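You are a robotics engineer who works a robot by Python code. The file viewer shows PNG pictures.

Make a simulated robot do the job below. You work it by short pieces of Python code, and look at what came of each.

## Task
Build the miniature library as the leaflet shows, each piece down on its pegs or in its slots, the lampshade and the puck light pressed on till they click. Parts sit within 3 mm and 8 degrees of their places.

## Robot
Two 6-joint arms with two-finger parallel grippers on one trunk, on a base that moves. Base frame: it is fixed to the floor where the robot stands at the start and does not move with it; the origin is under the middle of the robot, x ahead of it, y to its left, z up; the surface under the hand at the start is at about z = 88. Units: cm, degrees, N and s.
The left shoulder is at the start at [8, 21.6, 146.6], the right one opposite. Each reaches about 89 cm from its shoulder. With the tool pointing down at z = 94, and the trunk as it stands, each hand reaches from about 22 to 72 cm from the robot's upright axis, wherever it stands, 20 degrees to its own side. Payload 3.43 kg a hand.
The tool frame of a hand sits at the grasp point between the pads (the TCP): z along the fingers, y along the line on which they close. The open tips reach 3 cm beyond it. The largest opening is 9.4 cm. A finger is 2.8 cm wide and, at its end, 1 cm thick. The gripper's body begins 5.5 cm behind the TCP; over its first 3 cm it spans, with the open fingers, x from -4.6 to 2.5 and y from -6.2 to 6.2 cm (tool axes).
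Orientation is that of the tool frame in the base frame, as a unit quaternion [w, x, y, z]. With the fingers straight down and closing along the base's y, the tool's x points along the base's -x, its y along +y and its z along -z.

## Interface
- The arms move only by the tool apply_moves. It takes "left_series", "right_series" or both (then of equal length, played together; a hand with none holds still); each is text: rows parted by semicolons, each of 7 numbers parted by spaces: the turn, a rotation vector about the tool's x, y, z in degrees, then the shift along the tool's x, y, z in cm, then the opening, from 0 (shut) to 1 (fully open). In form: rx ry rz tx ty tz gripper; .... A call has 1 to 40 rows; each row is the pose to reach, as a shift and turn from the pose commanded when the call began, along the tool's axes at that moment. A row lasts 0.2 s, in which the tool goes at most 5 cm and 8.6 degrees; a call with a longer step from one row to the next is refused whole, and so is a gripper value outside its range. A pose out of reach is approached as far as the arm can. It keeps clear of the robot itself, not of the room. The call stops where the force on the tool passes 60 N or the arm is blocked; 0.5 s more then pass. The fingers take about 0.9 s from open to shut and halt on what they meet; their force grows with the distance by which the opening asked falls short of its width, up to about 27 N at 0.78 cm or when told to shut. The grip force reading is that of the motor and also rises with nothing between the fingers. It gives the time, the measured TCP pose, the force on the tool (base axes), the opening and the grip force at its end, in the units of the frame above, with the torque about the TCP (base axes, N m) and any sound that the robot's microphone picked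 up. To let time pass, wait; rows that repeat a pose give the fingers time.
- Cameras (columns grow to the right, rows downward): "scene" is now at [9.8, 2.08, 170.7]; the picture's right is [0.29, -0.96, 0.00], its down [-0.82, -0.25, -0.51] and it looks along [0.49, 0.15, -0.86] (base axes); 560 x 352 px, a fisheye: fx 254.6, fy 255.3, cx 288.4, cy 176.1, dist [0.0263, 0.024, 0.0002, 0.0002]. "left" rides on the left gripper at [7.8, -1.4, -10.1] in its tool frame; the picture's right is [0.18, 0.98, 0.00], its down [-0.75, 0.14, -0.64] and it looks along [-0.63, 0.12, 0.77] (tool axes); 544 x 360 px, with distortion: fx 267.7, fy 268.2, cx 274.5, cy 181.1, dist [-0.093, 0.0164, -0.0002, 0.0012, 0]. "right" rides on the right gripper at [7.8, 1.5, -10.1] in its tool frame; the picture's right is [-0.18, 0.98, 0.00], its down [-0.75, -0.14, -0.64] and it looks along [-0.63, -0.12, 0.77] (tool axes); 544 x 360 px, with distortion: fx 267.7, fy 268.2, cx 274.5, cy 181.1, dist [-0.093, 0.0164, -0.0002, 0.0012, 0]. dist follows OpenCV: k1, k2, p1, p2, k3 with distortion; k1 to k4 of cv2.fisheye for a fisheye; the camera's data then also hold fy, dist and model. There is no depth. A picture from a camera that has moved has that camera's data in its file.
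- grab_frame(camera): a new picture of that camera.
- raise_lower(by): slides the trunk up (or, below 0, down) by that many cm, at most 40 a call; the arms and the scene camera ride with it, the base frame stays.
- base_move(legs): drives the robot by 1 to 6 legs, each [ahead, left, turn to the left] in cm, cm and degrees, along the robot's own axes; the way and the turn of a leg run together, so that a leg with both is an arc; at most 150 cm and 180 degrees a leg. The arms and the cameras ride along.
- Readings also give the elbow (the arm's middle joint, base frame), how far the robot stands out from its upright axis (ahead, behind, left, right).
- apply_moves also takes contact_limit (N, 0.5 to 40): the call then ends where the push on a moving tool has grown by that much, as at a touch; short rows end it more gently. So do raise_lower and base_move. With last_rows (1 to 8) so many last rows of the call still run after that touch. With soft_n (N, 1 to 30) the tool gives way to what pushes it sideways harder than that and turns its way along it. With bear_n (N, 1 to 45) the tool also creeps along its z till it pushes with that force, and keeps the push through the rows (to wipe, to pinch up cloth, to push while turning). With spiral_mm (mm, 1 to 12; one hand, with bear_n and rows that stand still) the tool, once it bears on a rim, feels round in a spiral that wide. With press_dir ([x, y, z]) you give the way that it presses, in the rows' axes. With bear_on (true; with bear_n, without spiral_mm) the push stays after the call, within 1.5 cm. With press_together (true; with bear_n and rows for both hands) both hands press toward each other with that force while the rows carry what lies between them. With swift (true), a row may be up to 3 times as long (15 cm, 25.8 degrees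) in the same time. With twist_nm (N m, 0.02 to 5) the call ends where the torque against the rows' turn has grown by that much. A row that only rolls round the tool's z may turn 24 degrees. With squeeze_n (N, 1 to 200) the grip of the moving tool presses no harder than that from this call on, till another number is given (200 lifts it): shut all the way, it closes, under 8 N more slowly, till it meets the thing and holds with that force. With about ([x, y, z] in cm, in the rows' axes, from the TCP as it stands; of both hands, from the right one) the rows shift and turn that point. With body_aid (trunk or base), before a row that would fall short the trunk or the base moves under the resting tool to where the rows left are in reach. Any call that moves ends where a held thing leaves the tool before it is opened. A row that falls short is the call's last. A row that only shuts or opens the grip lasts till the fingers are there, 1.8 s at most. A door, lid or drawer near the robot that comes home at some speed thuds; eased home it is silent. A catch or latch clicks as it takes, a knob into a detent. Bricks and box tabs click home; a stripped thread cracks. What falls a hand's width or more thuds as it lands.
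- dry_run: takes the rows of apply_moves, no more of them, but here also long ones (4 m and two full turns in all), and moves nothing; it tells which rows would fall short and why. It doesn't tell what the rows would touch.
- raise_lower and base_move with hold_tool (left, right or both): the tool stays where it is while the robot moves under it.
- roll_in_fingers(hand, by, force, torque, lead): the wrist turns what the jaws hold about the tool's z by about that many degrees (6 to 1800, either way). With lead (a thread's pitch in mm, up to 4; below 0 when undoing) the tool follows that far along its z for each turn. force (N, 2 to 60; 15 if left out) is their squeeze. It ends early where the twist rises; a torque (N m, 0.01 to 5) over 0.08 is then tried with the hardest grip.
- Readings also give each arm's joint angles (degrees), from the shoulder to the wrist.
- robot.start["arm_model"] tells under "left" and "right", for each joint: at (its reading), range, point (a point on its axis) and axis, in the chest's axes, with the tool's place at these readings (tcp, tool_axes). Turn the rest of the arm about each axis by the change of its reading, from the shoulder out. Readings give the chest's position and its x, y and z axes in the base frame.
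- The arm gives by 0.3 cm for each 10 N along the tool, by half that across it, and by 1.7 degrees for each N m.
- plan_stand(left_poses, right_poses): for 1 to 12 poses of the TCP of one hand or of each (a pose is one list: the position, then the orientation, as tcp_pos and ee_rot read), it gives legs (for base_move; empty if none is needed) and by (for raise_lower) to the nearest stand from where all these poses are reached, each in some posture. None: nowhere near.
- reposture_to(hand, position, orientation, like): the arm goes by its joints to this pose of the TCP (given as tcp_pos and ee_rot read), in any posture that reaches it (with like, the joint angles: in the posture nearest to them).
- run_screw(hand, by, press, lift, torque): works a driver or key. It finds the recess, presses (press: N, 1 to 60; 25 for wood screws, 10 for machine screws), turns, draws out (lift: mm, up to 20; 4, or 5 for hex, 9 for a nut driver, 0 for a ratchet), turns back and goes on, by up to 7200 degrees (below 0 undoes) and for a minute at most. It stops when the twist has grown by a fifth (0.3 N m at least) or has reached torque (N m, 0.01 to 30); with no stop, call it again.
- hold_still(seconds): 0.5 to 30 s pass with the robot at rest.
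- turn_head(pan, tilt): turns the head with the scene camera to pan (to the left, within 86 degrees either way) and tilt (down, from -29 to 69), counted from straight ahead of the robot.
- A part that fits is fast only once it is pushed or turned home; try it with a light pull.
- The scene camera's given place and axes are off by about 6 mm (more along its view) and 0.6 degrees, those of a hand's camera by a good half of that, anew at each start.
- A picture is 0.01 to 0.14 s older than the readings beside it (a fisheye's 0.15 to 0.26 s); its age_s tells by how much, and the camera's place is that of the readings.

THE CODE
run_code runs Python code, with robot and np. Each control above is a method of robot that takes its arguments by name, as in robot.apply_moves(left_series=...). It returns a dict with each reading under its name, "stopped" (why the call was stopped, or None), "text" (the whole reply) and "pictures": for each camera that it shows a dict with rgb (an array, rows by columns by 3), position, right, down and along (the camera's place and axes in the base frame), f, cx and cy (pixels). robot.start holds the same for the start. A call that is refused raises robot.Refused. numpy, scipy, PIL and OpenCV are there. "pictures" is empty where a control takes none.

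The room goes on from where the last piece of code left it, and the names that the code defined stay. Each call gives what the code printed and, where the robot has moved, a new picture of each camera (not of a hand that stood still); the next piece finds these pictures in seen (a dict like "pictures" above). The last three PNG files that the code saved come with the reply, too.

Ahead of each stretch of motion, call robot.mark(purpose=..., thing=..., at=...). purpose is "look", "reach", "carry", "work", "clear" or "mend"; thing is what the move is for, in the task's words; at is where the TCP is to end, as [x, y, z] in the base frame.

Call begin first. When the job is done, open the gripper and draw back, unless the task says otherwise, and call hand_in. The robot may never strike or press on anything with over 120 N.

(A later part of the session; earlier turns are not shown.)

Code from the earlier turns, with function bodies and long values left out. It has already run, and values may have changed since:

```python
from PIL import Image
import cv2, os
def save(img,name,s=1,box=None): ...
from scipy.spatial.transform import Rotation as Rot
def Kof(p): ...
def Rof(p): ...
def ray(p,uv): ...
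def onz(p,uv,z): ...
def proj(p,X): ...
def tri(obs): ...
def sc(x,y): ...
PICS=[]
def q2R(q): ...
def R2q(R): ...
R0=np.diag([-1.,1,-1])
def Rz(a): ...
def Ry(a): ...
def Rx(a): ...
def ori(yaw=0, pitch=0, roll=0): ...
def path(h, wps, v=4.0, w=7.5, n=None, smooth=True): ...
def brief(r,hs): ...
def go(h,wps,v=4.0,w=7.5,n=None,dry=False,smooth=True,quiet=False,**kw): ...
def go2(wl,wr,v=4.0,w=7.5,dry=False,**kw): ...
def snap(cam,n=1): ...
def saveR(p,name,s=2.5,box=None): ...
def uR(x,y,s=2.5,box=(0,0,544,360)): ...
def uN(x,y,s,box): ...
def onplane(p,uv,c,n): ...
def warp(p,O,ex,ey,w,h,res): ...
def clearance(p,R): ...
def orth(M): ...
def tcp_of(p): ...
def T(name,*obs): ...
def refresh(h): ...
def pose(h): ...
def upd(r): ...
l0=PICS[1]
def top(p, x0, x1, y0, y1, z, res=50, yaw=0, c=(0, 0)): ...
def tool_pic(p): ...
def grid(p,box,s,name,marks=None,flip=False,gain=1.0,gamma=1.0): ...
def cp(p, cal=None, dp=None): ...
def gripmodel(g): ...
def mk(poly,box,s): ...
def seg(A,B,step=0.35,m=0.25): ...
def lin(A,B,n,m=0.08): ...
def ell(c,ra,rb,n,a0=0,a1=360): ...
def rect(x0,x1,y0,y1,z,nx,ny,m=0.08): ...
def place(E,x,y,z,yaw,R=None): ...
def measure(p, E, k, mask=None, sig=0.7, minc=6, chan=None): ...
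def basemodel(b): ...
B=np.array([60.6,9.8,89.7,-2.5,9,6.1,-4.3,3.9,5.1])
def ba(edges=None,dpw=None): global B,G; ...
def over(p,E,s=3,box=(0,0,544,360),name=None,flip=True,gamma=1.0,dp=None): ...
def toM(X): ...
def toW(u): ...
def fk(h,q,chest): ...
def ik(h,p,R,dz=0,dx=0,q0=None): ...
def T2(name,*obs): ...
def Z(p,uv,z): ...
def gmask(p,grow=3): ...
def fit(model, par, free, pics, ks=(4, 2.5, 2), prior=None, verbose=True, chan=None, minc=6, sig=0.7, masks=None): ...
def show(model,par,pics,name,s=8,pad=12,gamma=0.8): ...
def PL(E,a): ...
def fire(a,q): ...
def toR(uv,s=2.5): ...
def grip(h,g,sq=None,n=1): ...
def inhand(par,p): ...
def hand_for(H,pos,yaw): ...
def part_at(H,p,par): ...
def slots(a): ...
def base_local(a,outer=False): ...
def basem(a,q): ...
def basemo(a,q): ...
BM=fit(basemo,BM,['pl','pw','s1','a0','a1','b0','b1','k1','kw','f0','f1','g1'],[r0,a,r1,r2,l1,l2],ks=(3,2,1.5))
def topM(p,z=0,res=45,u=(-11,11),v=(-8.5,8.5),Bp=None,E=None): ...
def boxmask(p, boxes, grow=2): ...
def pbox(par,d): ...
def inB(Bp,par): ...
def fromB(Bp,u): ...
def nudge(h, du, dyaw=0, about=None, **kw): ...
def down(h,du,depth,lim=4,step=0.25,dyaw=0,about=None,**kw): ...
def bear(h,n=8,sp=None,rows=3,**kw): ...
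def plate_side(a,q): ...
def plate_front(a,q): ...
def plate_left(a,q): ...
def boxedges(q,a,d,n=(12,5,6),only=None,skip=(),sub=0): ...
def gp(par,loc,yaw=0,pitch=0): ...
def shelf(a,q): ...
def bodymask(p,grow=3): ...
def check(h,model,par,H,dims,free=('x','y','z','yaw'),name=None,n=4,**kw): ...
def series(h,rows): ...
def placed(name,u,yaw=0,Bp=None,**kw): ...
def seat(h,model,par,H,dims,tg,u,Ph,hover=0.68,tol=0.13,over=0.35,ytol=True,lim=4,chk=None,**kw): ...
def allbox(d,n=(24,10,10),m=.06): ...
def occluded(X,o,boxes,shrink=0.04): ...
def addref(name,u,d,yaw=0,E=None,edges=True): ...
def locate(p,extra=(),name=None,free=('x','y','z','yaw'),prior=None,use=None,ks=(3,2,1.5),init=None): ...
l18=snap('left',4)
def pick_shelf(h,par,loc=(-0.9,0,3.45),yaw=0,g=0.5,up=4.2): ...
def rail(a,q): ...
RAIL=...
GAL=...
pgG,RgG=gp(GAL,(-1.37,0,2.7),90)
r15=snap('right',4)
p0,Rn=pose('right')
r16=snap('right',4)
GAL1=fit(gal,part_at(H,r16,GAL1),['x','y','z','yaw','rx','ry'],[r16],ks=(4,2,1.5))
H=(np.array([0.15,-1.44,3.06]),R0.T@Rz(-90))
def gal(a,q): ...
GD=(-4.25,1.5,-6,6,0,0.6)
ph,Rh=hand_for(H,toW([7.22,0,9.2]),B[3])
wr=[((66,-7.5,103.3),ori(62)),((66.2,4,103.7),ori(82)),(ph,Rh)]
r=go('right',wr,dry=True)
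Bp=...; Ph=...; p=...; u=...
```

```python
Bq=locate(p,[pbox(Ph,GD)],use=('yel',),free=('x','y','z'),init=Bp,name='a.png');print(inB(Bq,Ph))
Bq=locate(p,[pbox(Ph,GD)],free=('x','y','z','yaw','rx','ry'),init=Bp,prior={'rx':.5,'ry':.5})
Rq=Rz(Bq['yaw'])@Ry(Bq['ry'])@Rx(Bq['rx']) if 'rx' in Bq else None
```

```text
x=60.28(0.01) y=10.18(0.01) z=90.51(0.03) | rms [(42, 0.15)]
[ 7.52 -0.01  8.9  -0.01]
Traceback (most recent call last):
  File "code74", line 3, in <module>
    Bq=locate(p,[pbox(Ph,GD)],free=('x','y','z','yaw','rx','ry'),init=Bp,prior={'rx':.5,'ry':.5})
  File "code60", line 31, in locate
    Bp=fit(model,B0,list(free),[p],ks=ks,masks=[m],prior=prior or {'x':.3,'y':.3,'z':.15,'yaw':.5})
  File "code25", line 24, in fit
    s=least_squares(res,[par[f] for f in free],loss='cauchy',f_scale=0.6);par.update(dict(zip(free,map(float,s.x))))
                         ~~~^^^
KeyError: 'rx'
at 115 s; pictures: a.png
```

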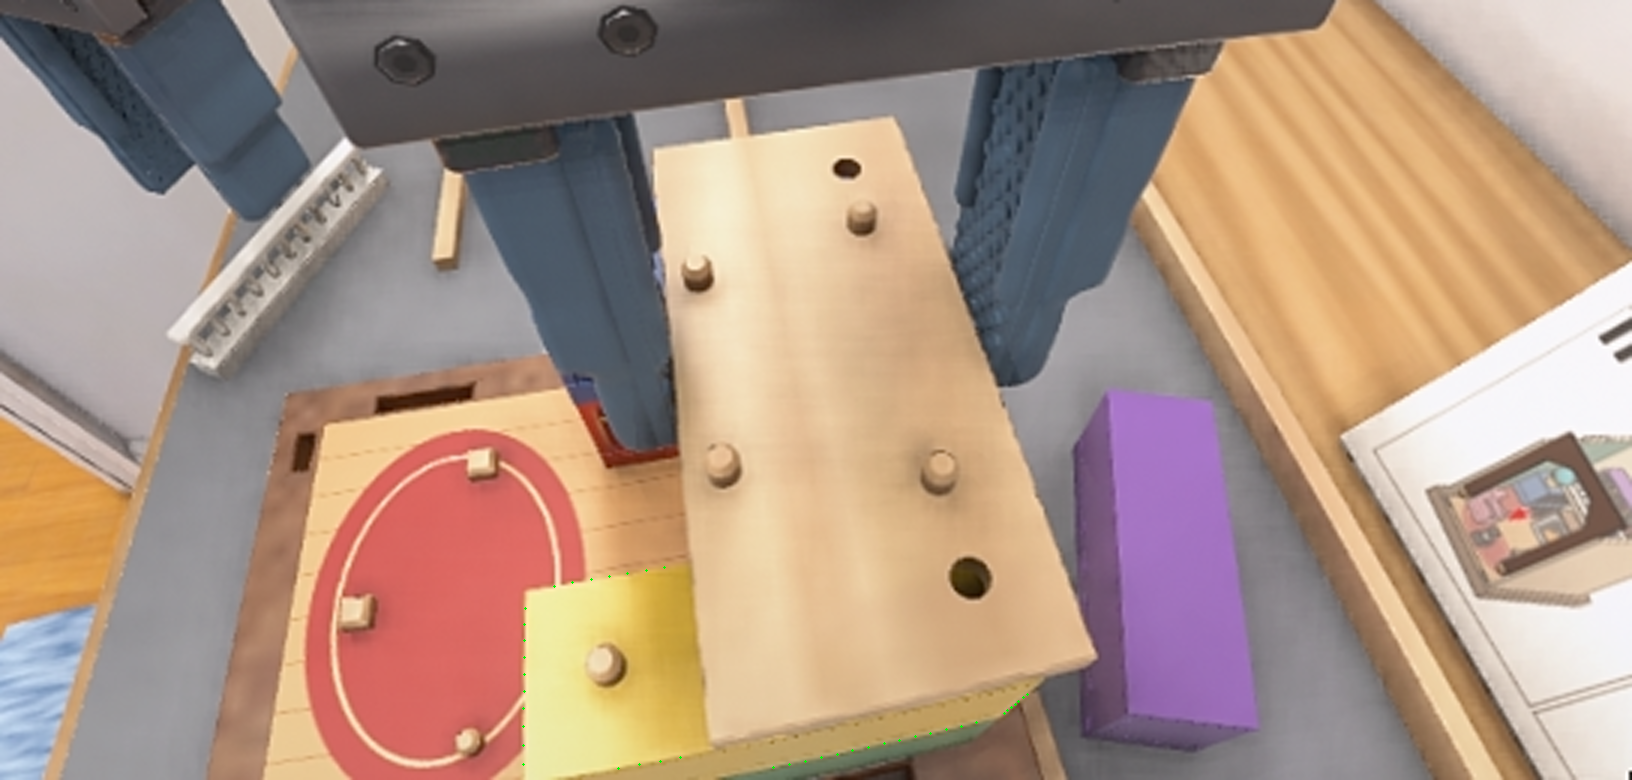

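```python
BM.update(rx=0.,ry=0.)
H=(np.array([0.08,-1.46,3.11]),H[1])
p,Ph,Bp,u=seat('right',gal,GAL1,H,GD,[7.21,0,8.0,0],u,Ph,hover=0.6,lim=4.5)
show(gal,Ph,[p],'c.png',5,pad=30)
```

```text
right p [ 66.11   9.89 102.35] yaw/roll/pitch [87.34  0.04 -0.09] F [-0.1, -0.1, -0.5] T [0.05, 0.03, 0.01] w 5.61 gf 12.8
  t 115.0 stopped: None ["right joints allow a turn about the tool's z of: [220.0, -120.0]"]
x=67.57(0.01) y=9.77(0.01) z=99.19(0.01) yaw=-2.81(0.08) | rms [(104, 0.25)]
x=60.34(0.01) y=10.17(0.01) z=90.49(0.02) yaw=-2.77(0.06) | rms [(217, 0.32)]
part in plate frame [ 7.25 -0.04  8.7  -0.04] tilt -0.1 0.0  by readings [ 7.11  0.05  8.64 -0.11]
right p [ 65.95   9.95 101.95] yaw/roll/pitch [87.37  0.05  0.02] F [1.4, -0.1, -0.7] T [0.0, -0.06, 0.0] w 5.61 gf 13.0
  t 116.3 stopped: stopped in row 4 (right hand): the force on the tool changed by as much as was asked; the commanded pose now lies on the row's line, as far along as the tool got ["right joints allow a turn about the tool's z of: [220.0, -120.0]", "stopped in row 4 (right hand): the force on the tool changed by as much as was asked; the commanded pose now lies on the row's line, as far along as the tool got"]
x=67.42(0.01) y=9.84(0.01) z=98.80(0.01) yaw=-2.78(0.08) | rms [(104, 0.3)]
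x=60.30(0.01) y=10.15(0.01) z=90.56(0.02) yaw=-2.75(0.06) | rms [(204, 0.26)]
part in plate frame [ 7.13  0.04  8.24 -0.02] tilt 0.0 0.1  by readings [ 6.96  0.11  8.24 -0.07]
at 116 s; pictures: scene, right, a.png, c.png
```

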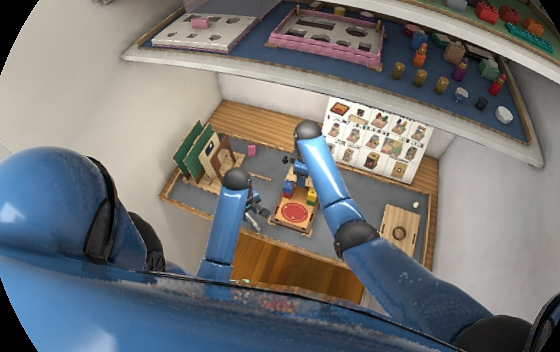

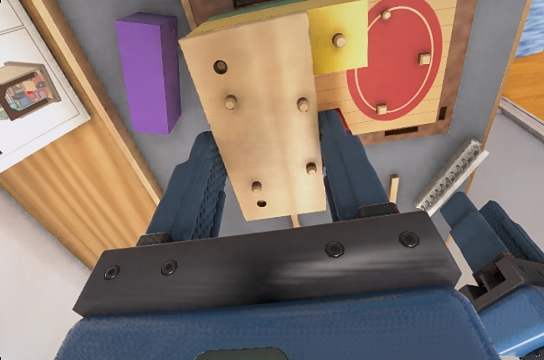

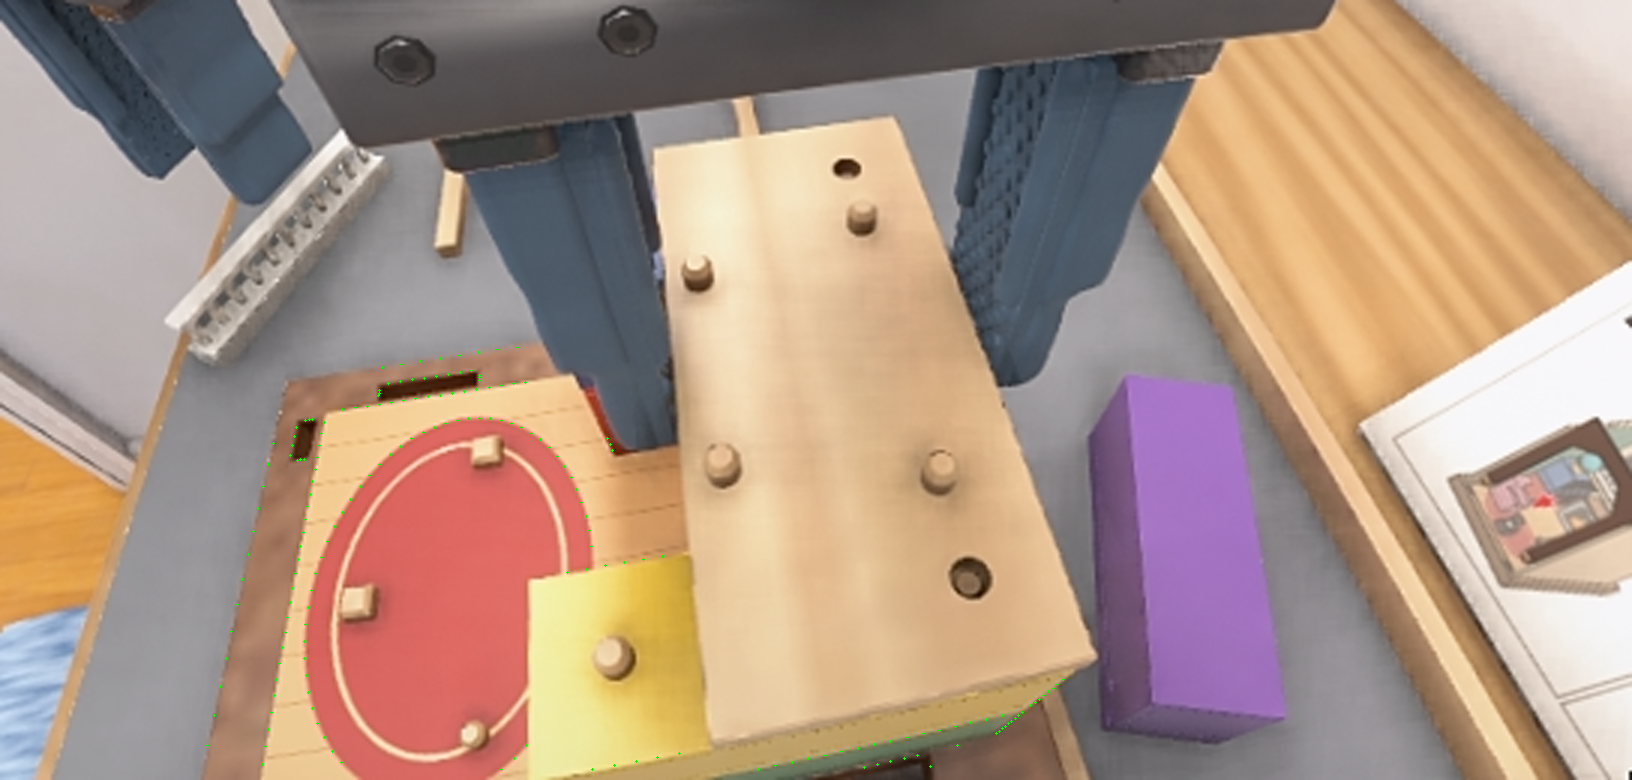

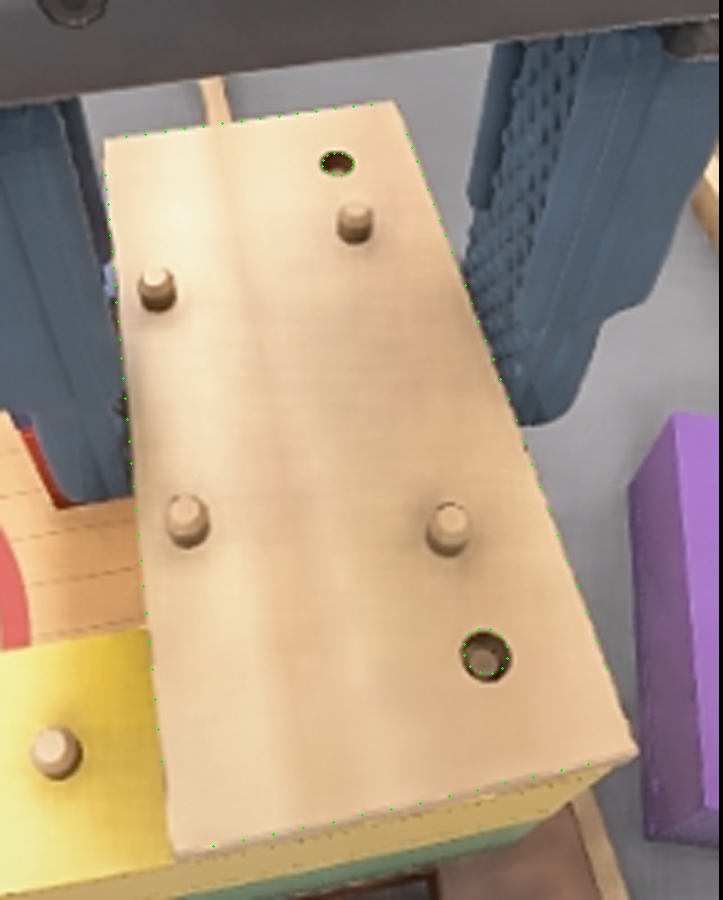

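```python
down('right',[0.07,-0.02],0.6,lim=6,step=0.2)
p,Ph,Bp,u=check('right',gal,GAL1,H,GD,name='a.png');show(gal,Ph,[p],'c.png',5,pad=30)
```

```text
right p [ 66.05  10.04 101.77] yaw/roll/pitch [87.44 -0.06 -0.09] F [1.5, 1.9, 2.9] T [-0.03, 0.04, -0.03] w 5.61 gf 13.1
  t 117.3 stopped: None ["right joints allow a turn about the tool's z of: [220.0, -120.0]"]
x=67.52(0.01) y=9.92(0.01) z=98.62(0.01) yaw=-2.69(0.08) | rms [(107, 0.34)]
x=60.26(0.01) y=10.24(0.01) z=90.59(0.02) yaw=-2.91(0.06) | rms [(215, 0.34)]
part in plate frame [7.27 0.06 8.03 0.23] tilt -0.1 -0.1  by readings [7.06 0.2  8.06 0.01]
at 117 s; pictures: scene, right, a.png, c.png
```

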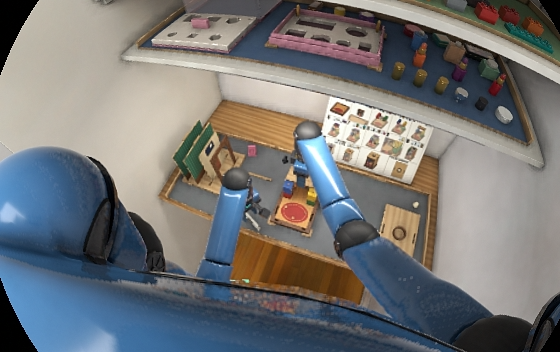

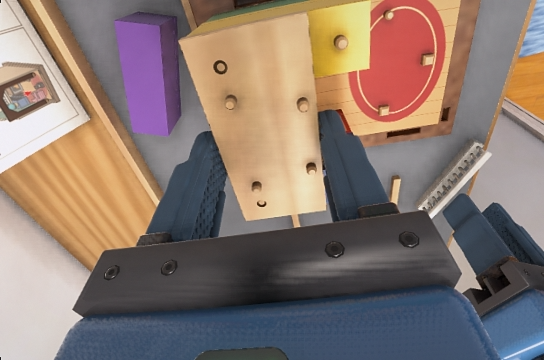

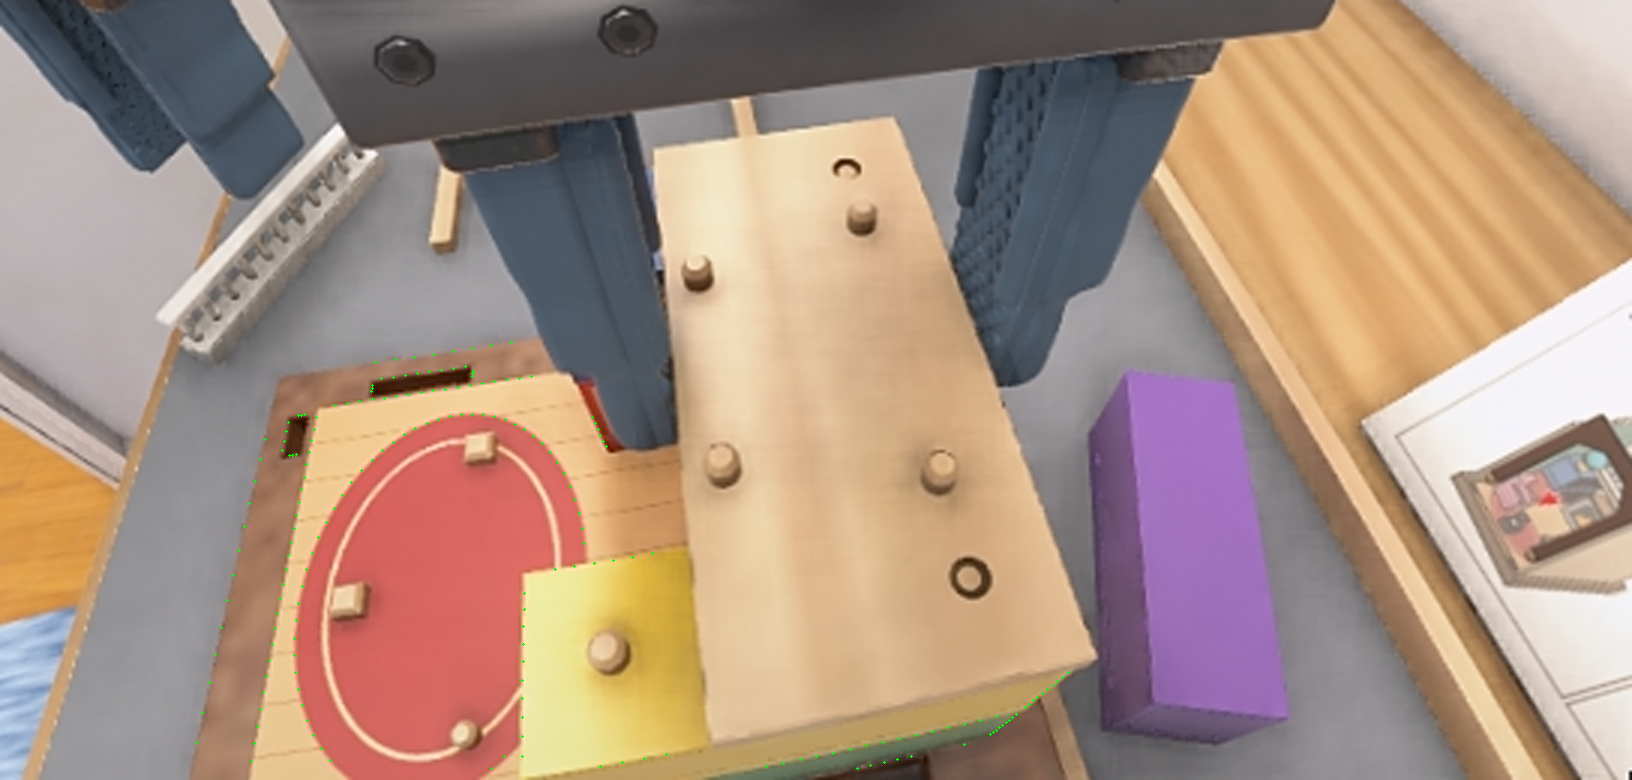

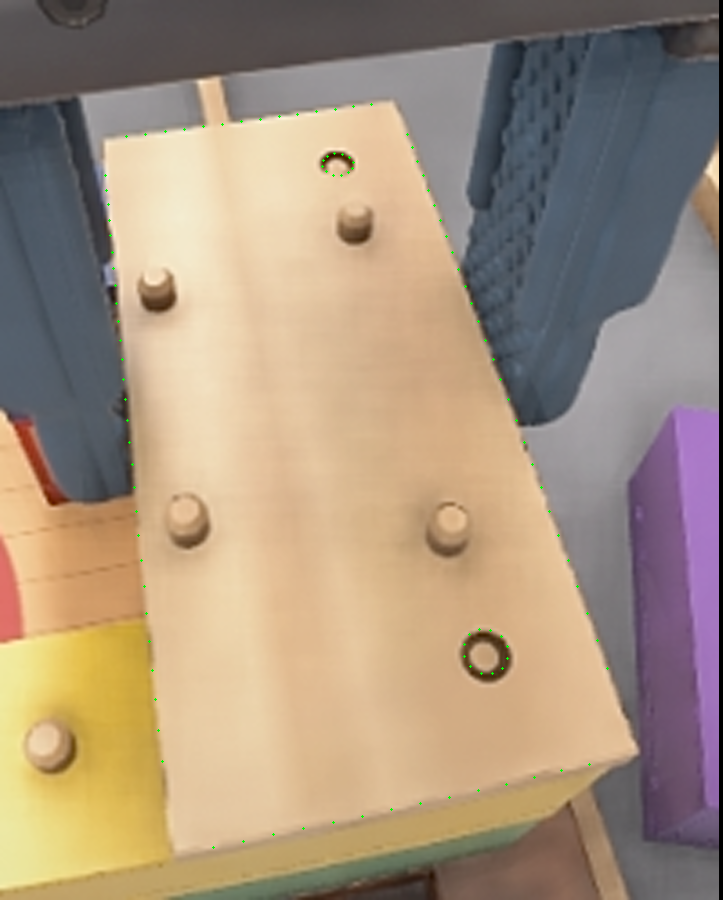

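```python
addref('gal',[7.22,0,8.0],(-4.22,1.49,-5.98,5.98,0,0.6))
r17=p
robot.mark(purpose='clear',thing='gallery board',at=[60,-12,101])
grip('right',0.73)
p0,Rn=pose('right')
go('right',[(p0+[0,0,2.2],Rn,0.73),((65,-2,104),ori(55),0.6),((59,-12,101),ori(20),0.5)])
l21=snap('left',5);r18=snap('right',4)
def rail(a,q):
    l=a['l'];E=[rect(-l,l,-a['w'],a['w'],a['h'],30,4,.06)]
    for k in a.get('ed',()):
        if k=='near': E+=[lin((-l,-a['bw'],0),(-l,a['bw'],0),6,.15)]
        else: E+=[lin((-l,k[0]*a['bw'],k[1]*a['bh']),(l*k[2],k[0]*a['bw'],k[1]*a['bh']),20)]
    return PL(np.vstack(E),a)
R2=fit(rail,dict(RAIL,ed=()),['x','y','yaw','l','w','h'],[r17],ks=(4,2,1.5),prior={'h':.03})
grid(r17,(405,120,505,220),10,'a.png',proj(cp(r17),rail(R2,0)[:,:3]),True,gamma=1.5)
grid(l21,(235,15,315,185),7,'b.png',proj(cp(l21),rail(RAIL,0)[:,:3]),True,gamma=2.5);saveR(r18,'c.png')
```

```text
right p [ 66.1    9.88 101.37] yaw/roll/pitch [87.42  0.08 -0.09] F [0.3, -0.7, -0.1] T [0.0, -0.03, -0.01] w 6.85 gf 0.0
  t 118.3 stopped: None ["right joints allow a turn about the tool's z of: [220.0, -120.0]"]
right p [ 58.88 -11.96 100.95] yaw/roll/pitch [20.07  0.15  0.27] F [0.6, 0.4, 0.9] T [0.01, 0.01, -0.03] w 4.68 gf 0.0
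  t 121.1 stopped: None ["right joints allow a turn about the tool's z of: [170.0, -160.0]"]
x=49.05(1.06) y=24.81(1.84) yaw=59.94(0.25) l=4.99(2.12) w=0.41(0.01) h=2.65(0.03) | rms [(60, 0.09)]
at 121 s; pictures: scene, right, a.png, b.png, c.png
```

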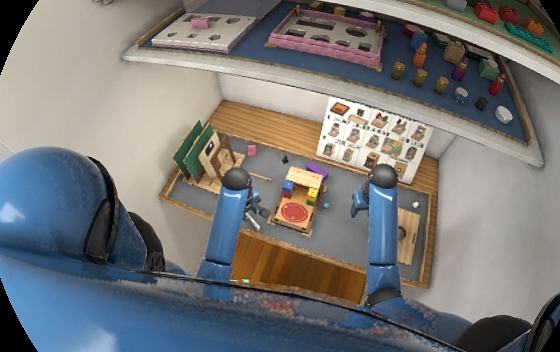

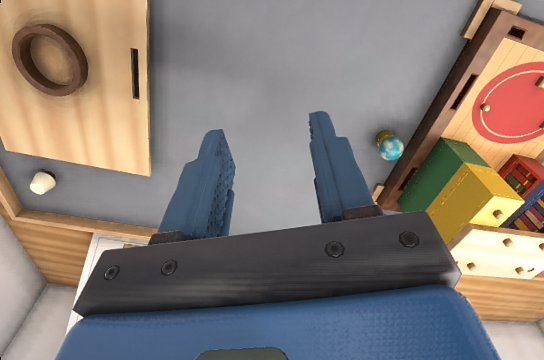

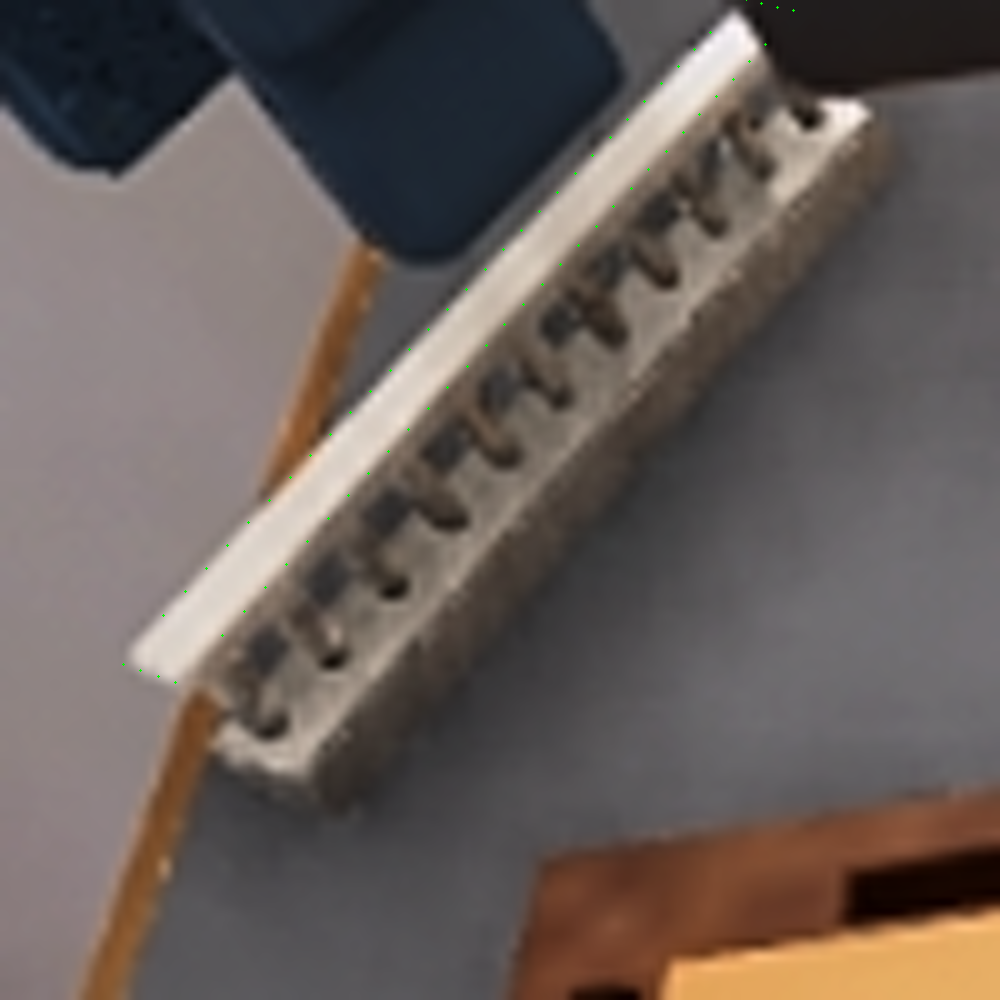

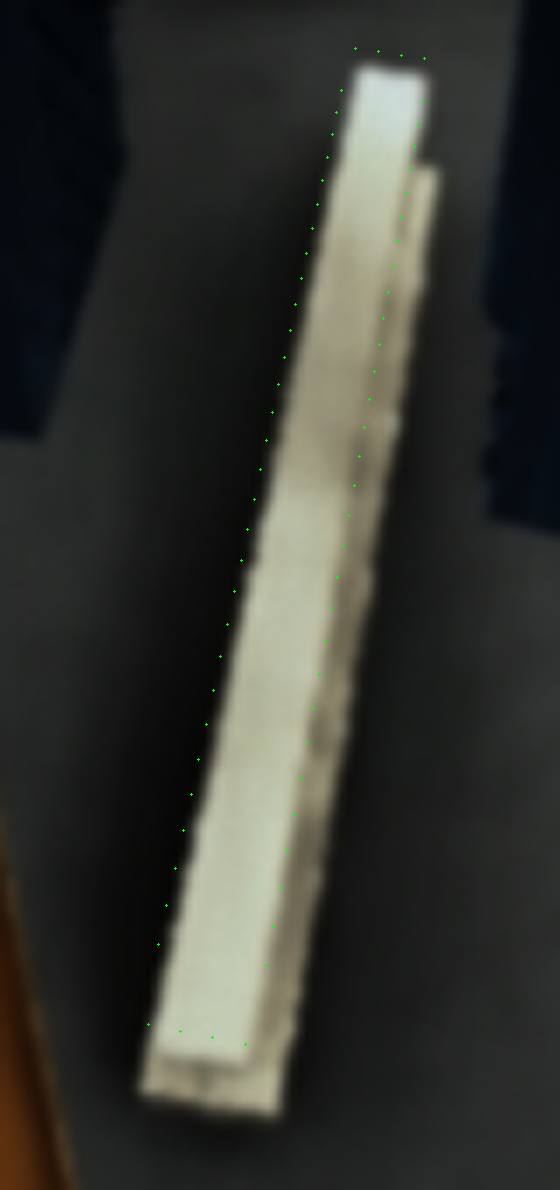

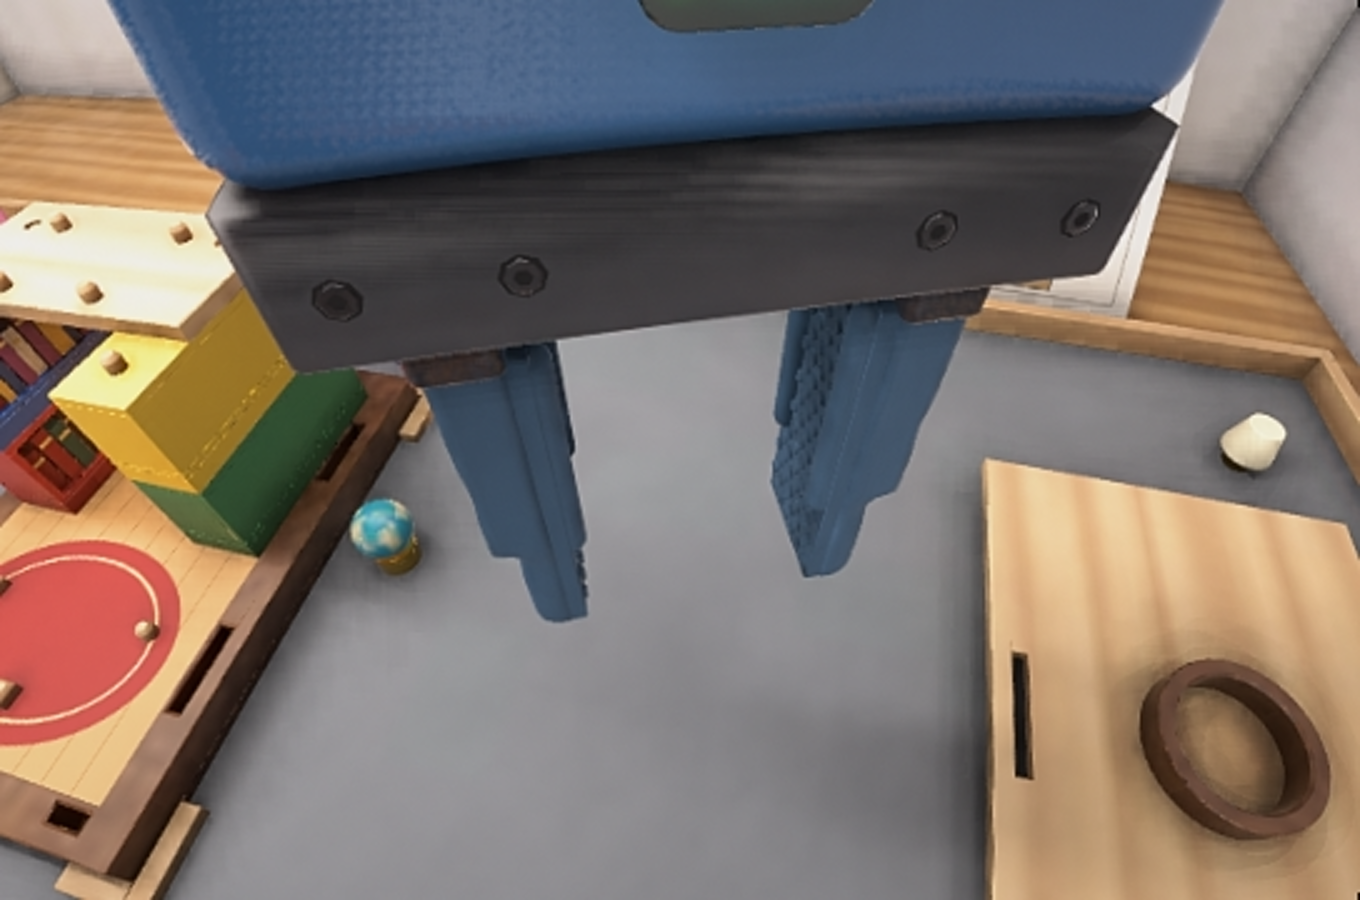

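```python
d=Rz(RAIL['yaw'])@[-0.27,-0.06,0]
RAIL.update(x=RAIL['x']+d[0],y=RAIL['y']+d[1],w=.4,bw=.62,bh=.85,ed=('near',(-1,0,1)))
RAIL=fit(rail,RAIL,['x','y','yaw','l','w','bw'],[l21],ks=(2,1.5,1.2))
grid(l21,(235,15,315,185),7,'b.png',proj(cp(l21),rail(RAIL,0)[:,:3]),True,gamma=2.0)
pg,Rg=gp(RAIL,(0,0,3.45));print(pg)
robot.mark(purpose='reach',thing='railing',at=list(pg))
go('left',[(pg+[0,0,3],Rg,0.33),(pg,Rg,0.3)],v=1.6)
l22=snap('left',4);grid(l22,(200,15,350,235),5,'a.png',proj(cp(l22),rail(RAIL,0)[:,:3]),True,gamma=1.3)
```

```text
x=49.25(0.01) y=24.78(0.01) yaw=59.81(0.12) l=4.68(0.01) w=0.38(0.01) bw=0.63(0.01) | rms [(86, 0.25)]
[49.25 24.78 92.17]
left p [49.32 24.93 92.34] yaw/roll/pitch [59.57 -0.03  0.  ] F [0.8, -0.6, 0.0] T [0.03, -0.03, 0.0] w 2.82 gf 0.0
  t 122.7 stopped: None ["left joints allow a turn about the tool's z of: [220.0, -110.0]"]
at 123 s; pictures: scene, left, b.png, a.png
```

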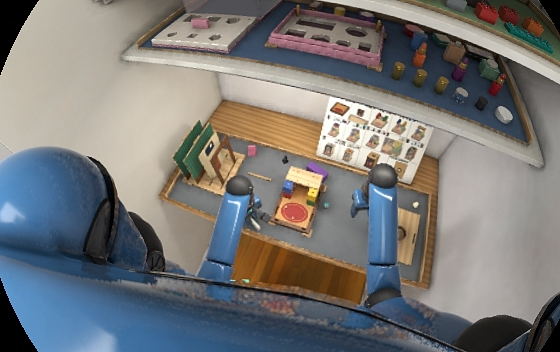

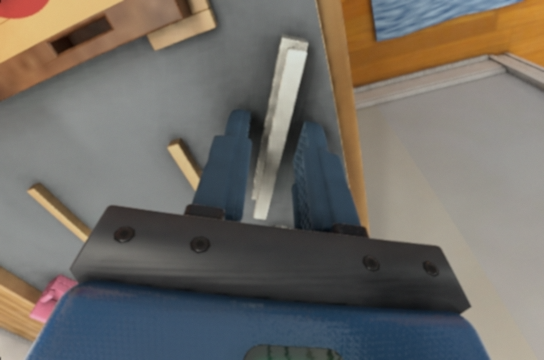

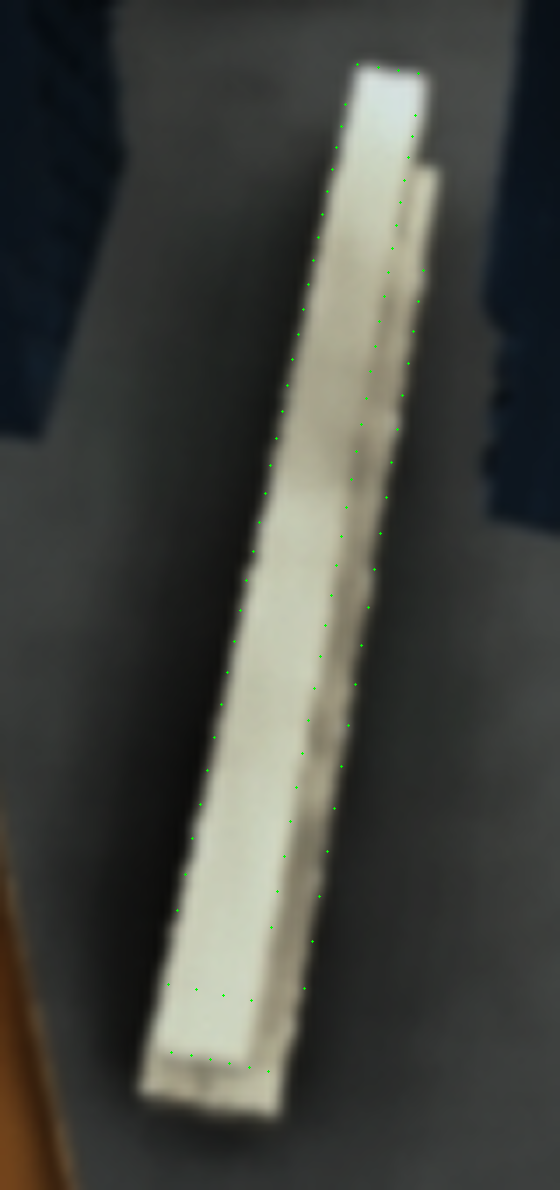

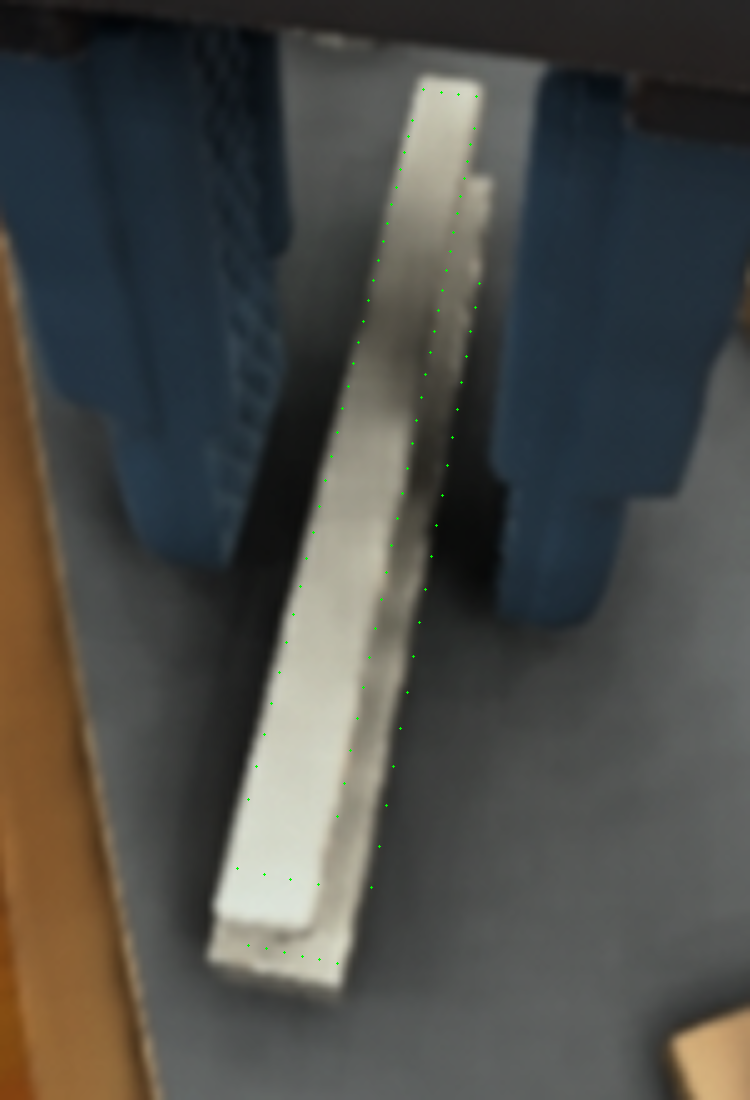

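```python
p0,Rn=pose('left')
go('left',[(p0+[0,0,-0.2],Rn,0.25)],n=1);grip('left',0,12)
l23=snap('left',6)
def rail(a,q):
    l=a['l'];E=[rect(-l,l,-a['w'],a['w'],a['h'],30,6,.06)[k] for k in [slice(0,60)]]
    E+=[lin((s*l,-a['w'],a['h']),(s*l,a['w'],a['h']),8,.2) for s in(-1,1)]
    E+=[lin((-l,-a['bw'],a['bh']),(-l,a['bw'],a['bh']),8,.15),lin((-l,-a['bw'],a['bh']),(-2,-a['bw'],a['bh']),10)]
    return PL(np.vstack(E),a)
R1=part_at((np.array([0.42,0,3.42]),R0.T),l23,dict(RAIL,l=5.0,w=.4,h=2.65,bw=.62,bh=.85))
grid(l23,(200,15,350,235),5,'a.png',proj(cp(l23),rail(R1,0)[:,:3]),True,gamma=1.0)
```

```text
left p [49.28 24.81 92.04] yaw/roll/pitch [59.54  0.07 -0.08] F [-0.3, -0.2, -0.6] T [0.02, 0.02, 0.0] w 2.3 gf 0.1
  t 123.7 stopped: None ["left joints allow a turn about the tool's z of: [220.0, -110.0]"]
left p [49.25 24.8  92.07] yaw/roll/pitch [59.53  0.12 -0.09] F [0.3, 0.3, 0.2] T [0.01, 0.0, -0.01] w 1.2 gf 11.5
  t 125.4 stopped: None ["left joints allow a turn about the tool's z of: [220.0, -110.0]"]
at 125 s; pictures: scene, left, a.png
```

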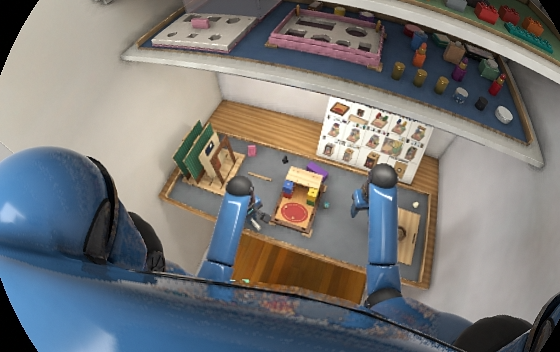

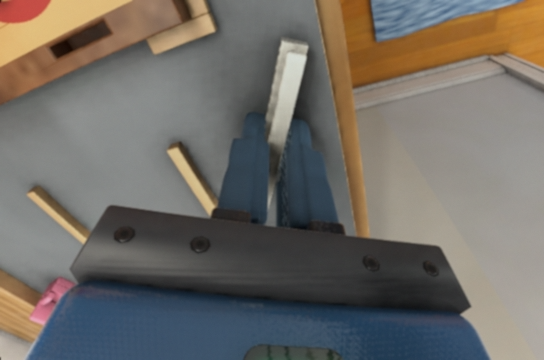

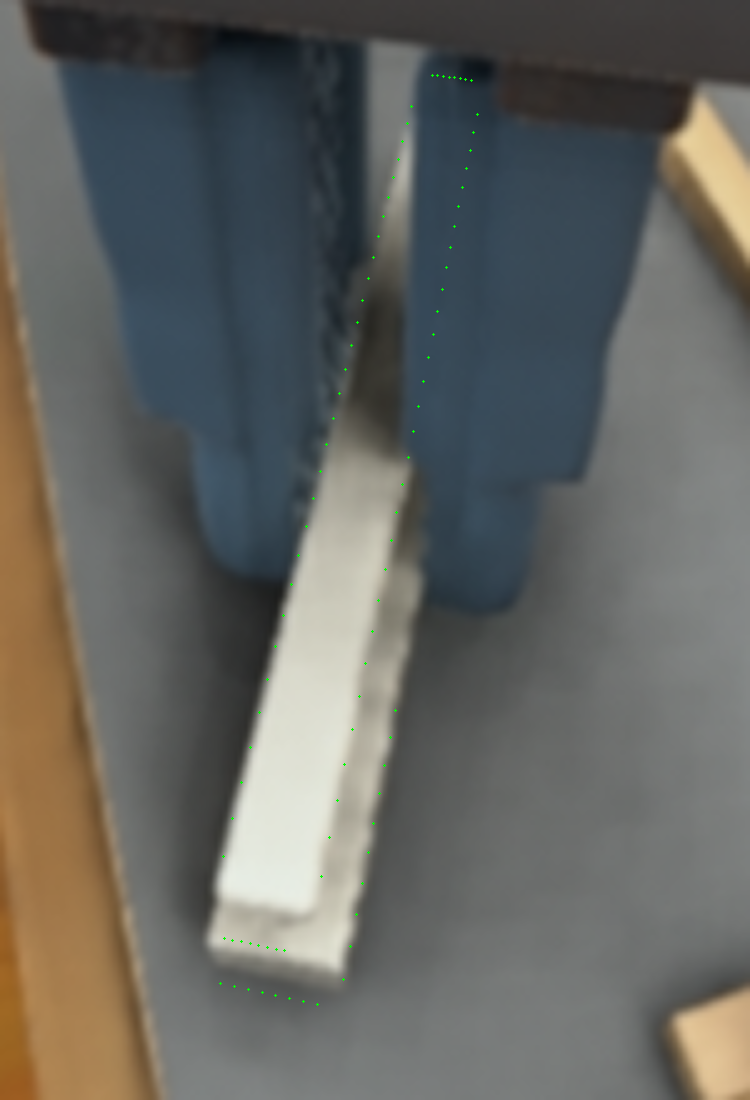

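```python
def railtop(a,q):
    l=a['l'];E=[lin((-l,s*a['w'],a['h']),(l,s*a['w'],a['h']),20) for s in(-1,1)]+[lin((s*l,-a['w'],a['h']),(s*l,a['w'],a['h']),8,.25) for s in(-1,1)]
    return PL(np.vstack(E),a)
R0_=dict(RAIL,x=49.2,y=24.75,l=4.95,w=.4,h=2.65)
rs=[]
rg=[q for q in PICS if q['cam']=='right' and abs(q['w']-5.61)<0.03 and q['position'][2]>111][0]
for q,ini in ((l0,R0_),(l18,R0_),(rg,dict(R0_,x=48.95,y=24.7)),(l21,dict(R0_,x=49.1,y=24.55)),(l22,dict(R0_,x=49.2,y=24.8))):
    rr=fit(railtop,ini,['x','y','yaw','l','w'],[q],ks=(3,2,1.5),masks=[gmask(q,0)]);rs.append(grid(q,(0,0,544,360),1,None));show(railtop,rr,[q],'t%d.png'%len(rs),6,gamma=1.3)
ims=[np.array(Image.open('t%d.png'%i)) for i in range(1,6)];Hh=max(i.shape[0] for i in ims)
for i in range(1,6): os.remove('t%d.png'%i)
Image.fromarray(np.hstack([np.pad(i,((0,Hh-i.shape[0]),(0,0),(0,0))) for i in ims])).resize((1800,int(1800*Hh/sum(i.shape[1] for i in ims)))).save('a.png')
```

```text
x=49.26(0.01) y=24.76(0.01) yaw=59.57(0.23) l=4.99(0.01) w=0.40(0.01) | rms [(38, 0.03)]
x=49.17(0.01) y=24.67(0.01) yaw=59.50(0.22) l=4.97(0.01) w=0.45(0.01) | rms [(55, 0.06)]
x=49.19(1.06) y=24.57(1.84) yaw=59.98(0.30) l=4.95(2.12) w=0.41(0.01) | rms [(47, 0.11)]
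x=49.14(0.01) y=24.58(0.01) yaw=59.78(0.18) l=4.92(0.01) w=0.38(0.01) | rms [(55, 0.24)]
x=49.19(0.01) y=24.75(0.01) yaw=59.52(0.11) l=4.99(0.01) w=0.40(0.00) | rms [(53, 0.18)]
at 125 s; pictures: a.png
```

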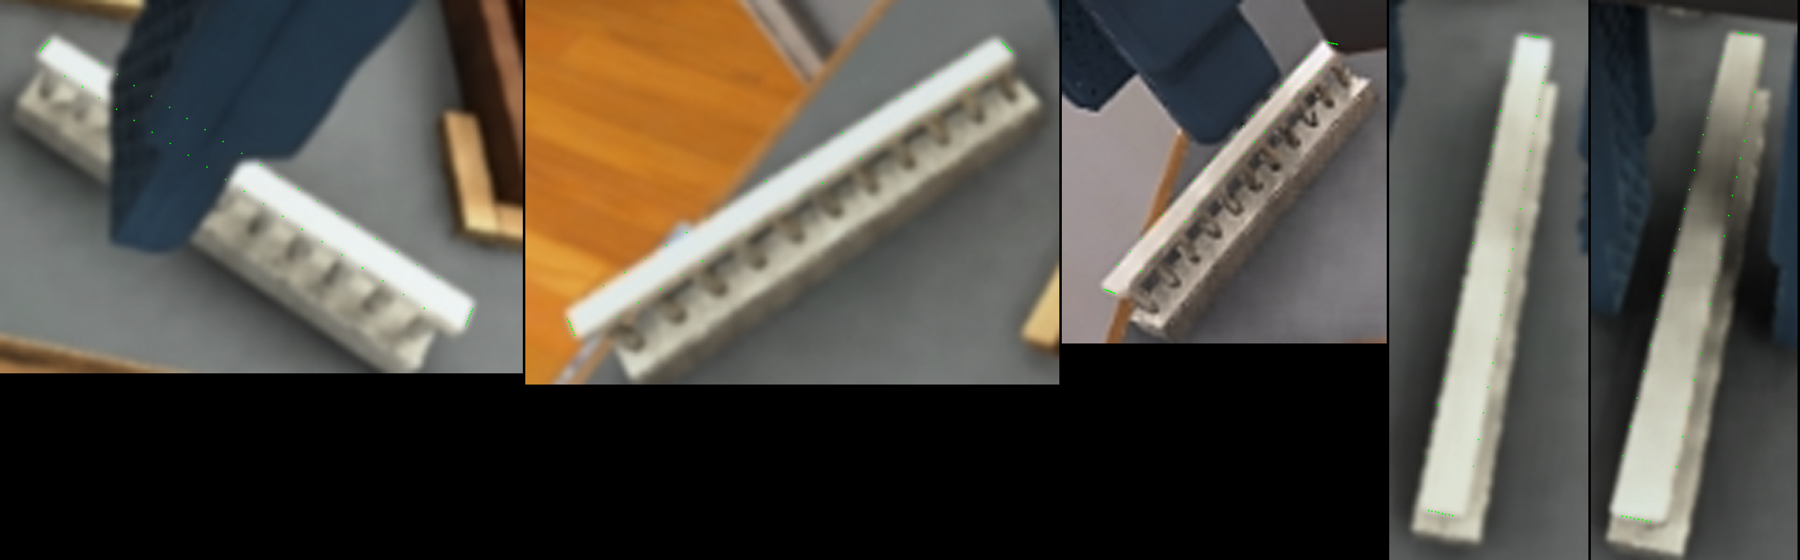

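```python
def rail(a,q):
    l=a['l'];E=[lin((-l,s*a['w'],a['h']),(-1.6,s*a['w'],a['h']),16) for s in(-1,1)]+[lin((-l,-a['w'],a['h']),(-l,a['w'],a['h']),10,.2)]
    E+=[lin((-l,-a['bw'],a['bh']),(-2,-a['bw'],a['bh']),10)]
    return PL(np.vstack(E),a)
R1=part_at((np.array([0.07,0,3.35]),R0.T),l23,dict(RAIL,l=5.0,w=.4,h=2.65,bw=.62,bh=.85))
RAIL1=fit(rail,R1,['x','y'],[l23],ks=(2,1.5),masks=[bodymask(l23)]);H=inhand(RAIL1,l23);print(H[0]);H=(H[0],R0.T)
RD=(-5,5,-.65,.65,0,2.65)
ph,Rh=hand_for(H,toW([3.68,0,9.8]),B[3]+90);p0,Rn=pose('left');print(ph)
wl=[(p0+[0.5,0,5],Rn),((57,19,104),ori(75)),(ph+[-1.5,1.5,0.8],Rh),(ph,Rh)]
r=go('left',wl,dry=True)
if 'every row' in r['text']:
    robot.mark(purpose='carry',thing='railing',at=list(ph))
    go('left',wl,v=3.5)
    p,Ph,Bp,u=check('left',rail,RAIL1,H,RD,free=('x','y'),name='b.png');grid(p,(200,15,350,235),5,'a.png',proj(cp(p),rail(Ph,0)[:,:3]),True,gamma=1.3);print(inhand(Ph,p)[0])
```

```text
x=49.17(0.00) y=24.67(0.01) | rms [(52, 0.23)]
[0.14 0.   3.35]
[ 64.15  10.03 103.71]
9 every row is in reach
left p [ 64.18  10.19 103.55] yaw/roll/pitch [87.39  0.01  0.16] F [0.1, -0.6, 0.5] T [0.01, -0.01, -0.01] w 1.2 gf 11.1
  t 128.0 stopped: None ["left joints allow a turn about the tool's z of: [270.0, -70.0]"]
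x=64.18(0.00) y=10.08(0.01) | rms [(52, 0.18)]
x=60.17(0.01) y=10.10(0.00) z=90.50(0.01) yaw=-2.50(0.04) | rms [(306, 0.31)]
part in plate frame [ 4.    0.15  9.69 89.89] tilt 0.0 -0.2  by readings [ 3.71  0.2   9.64 90.09]
[ 0.12 -0.01  3.35]
at 128 s; pictures: scene, left, b.png, a.png
```

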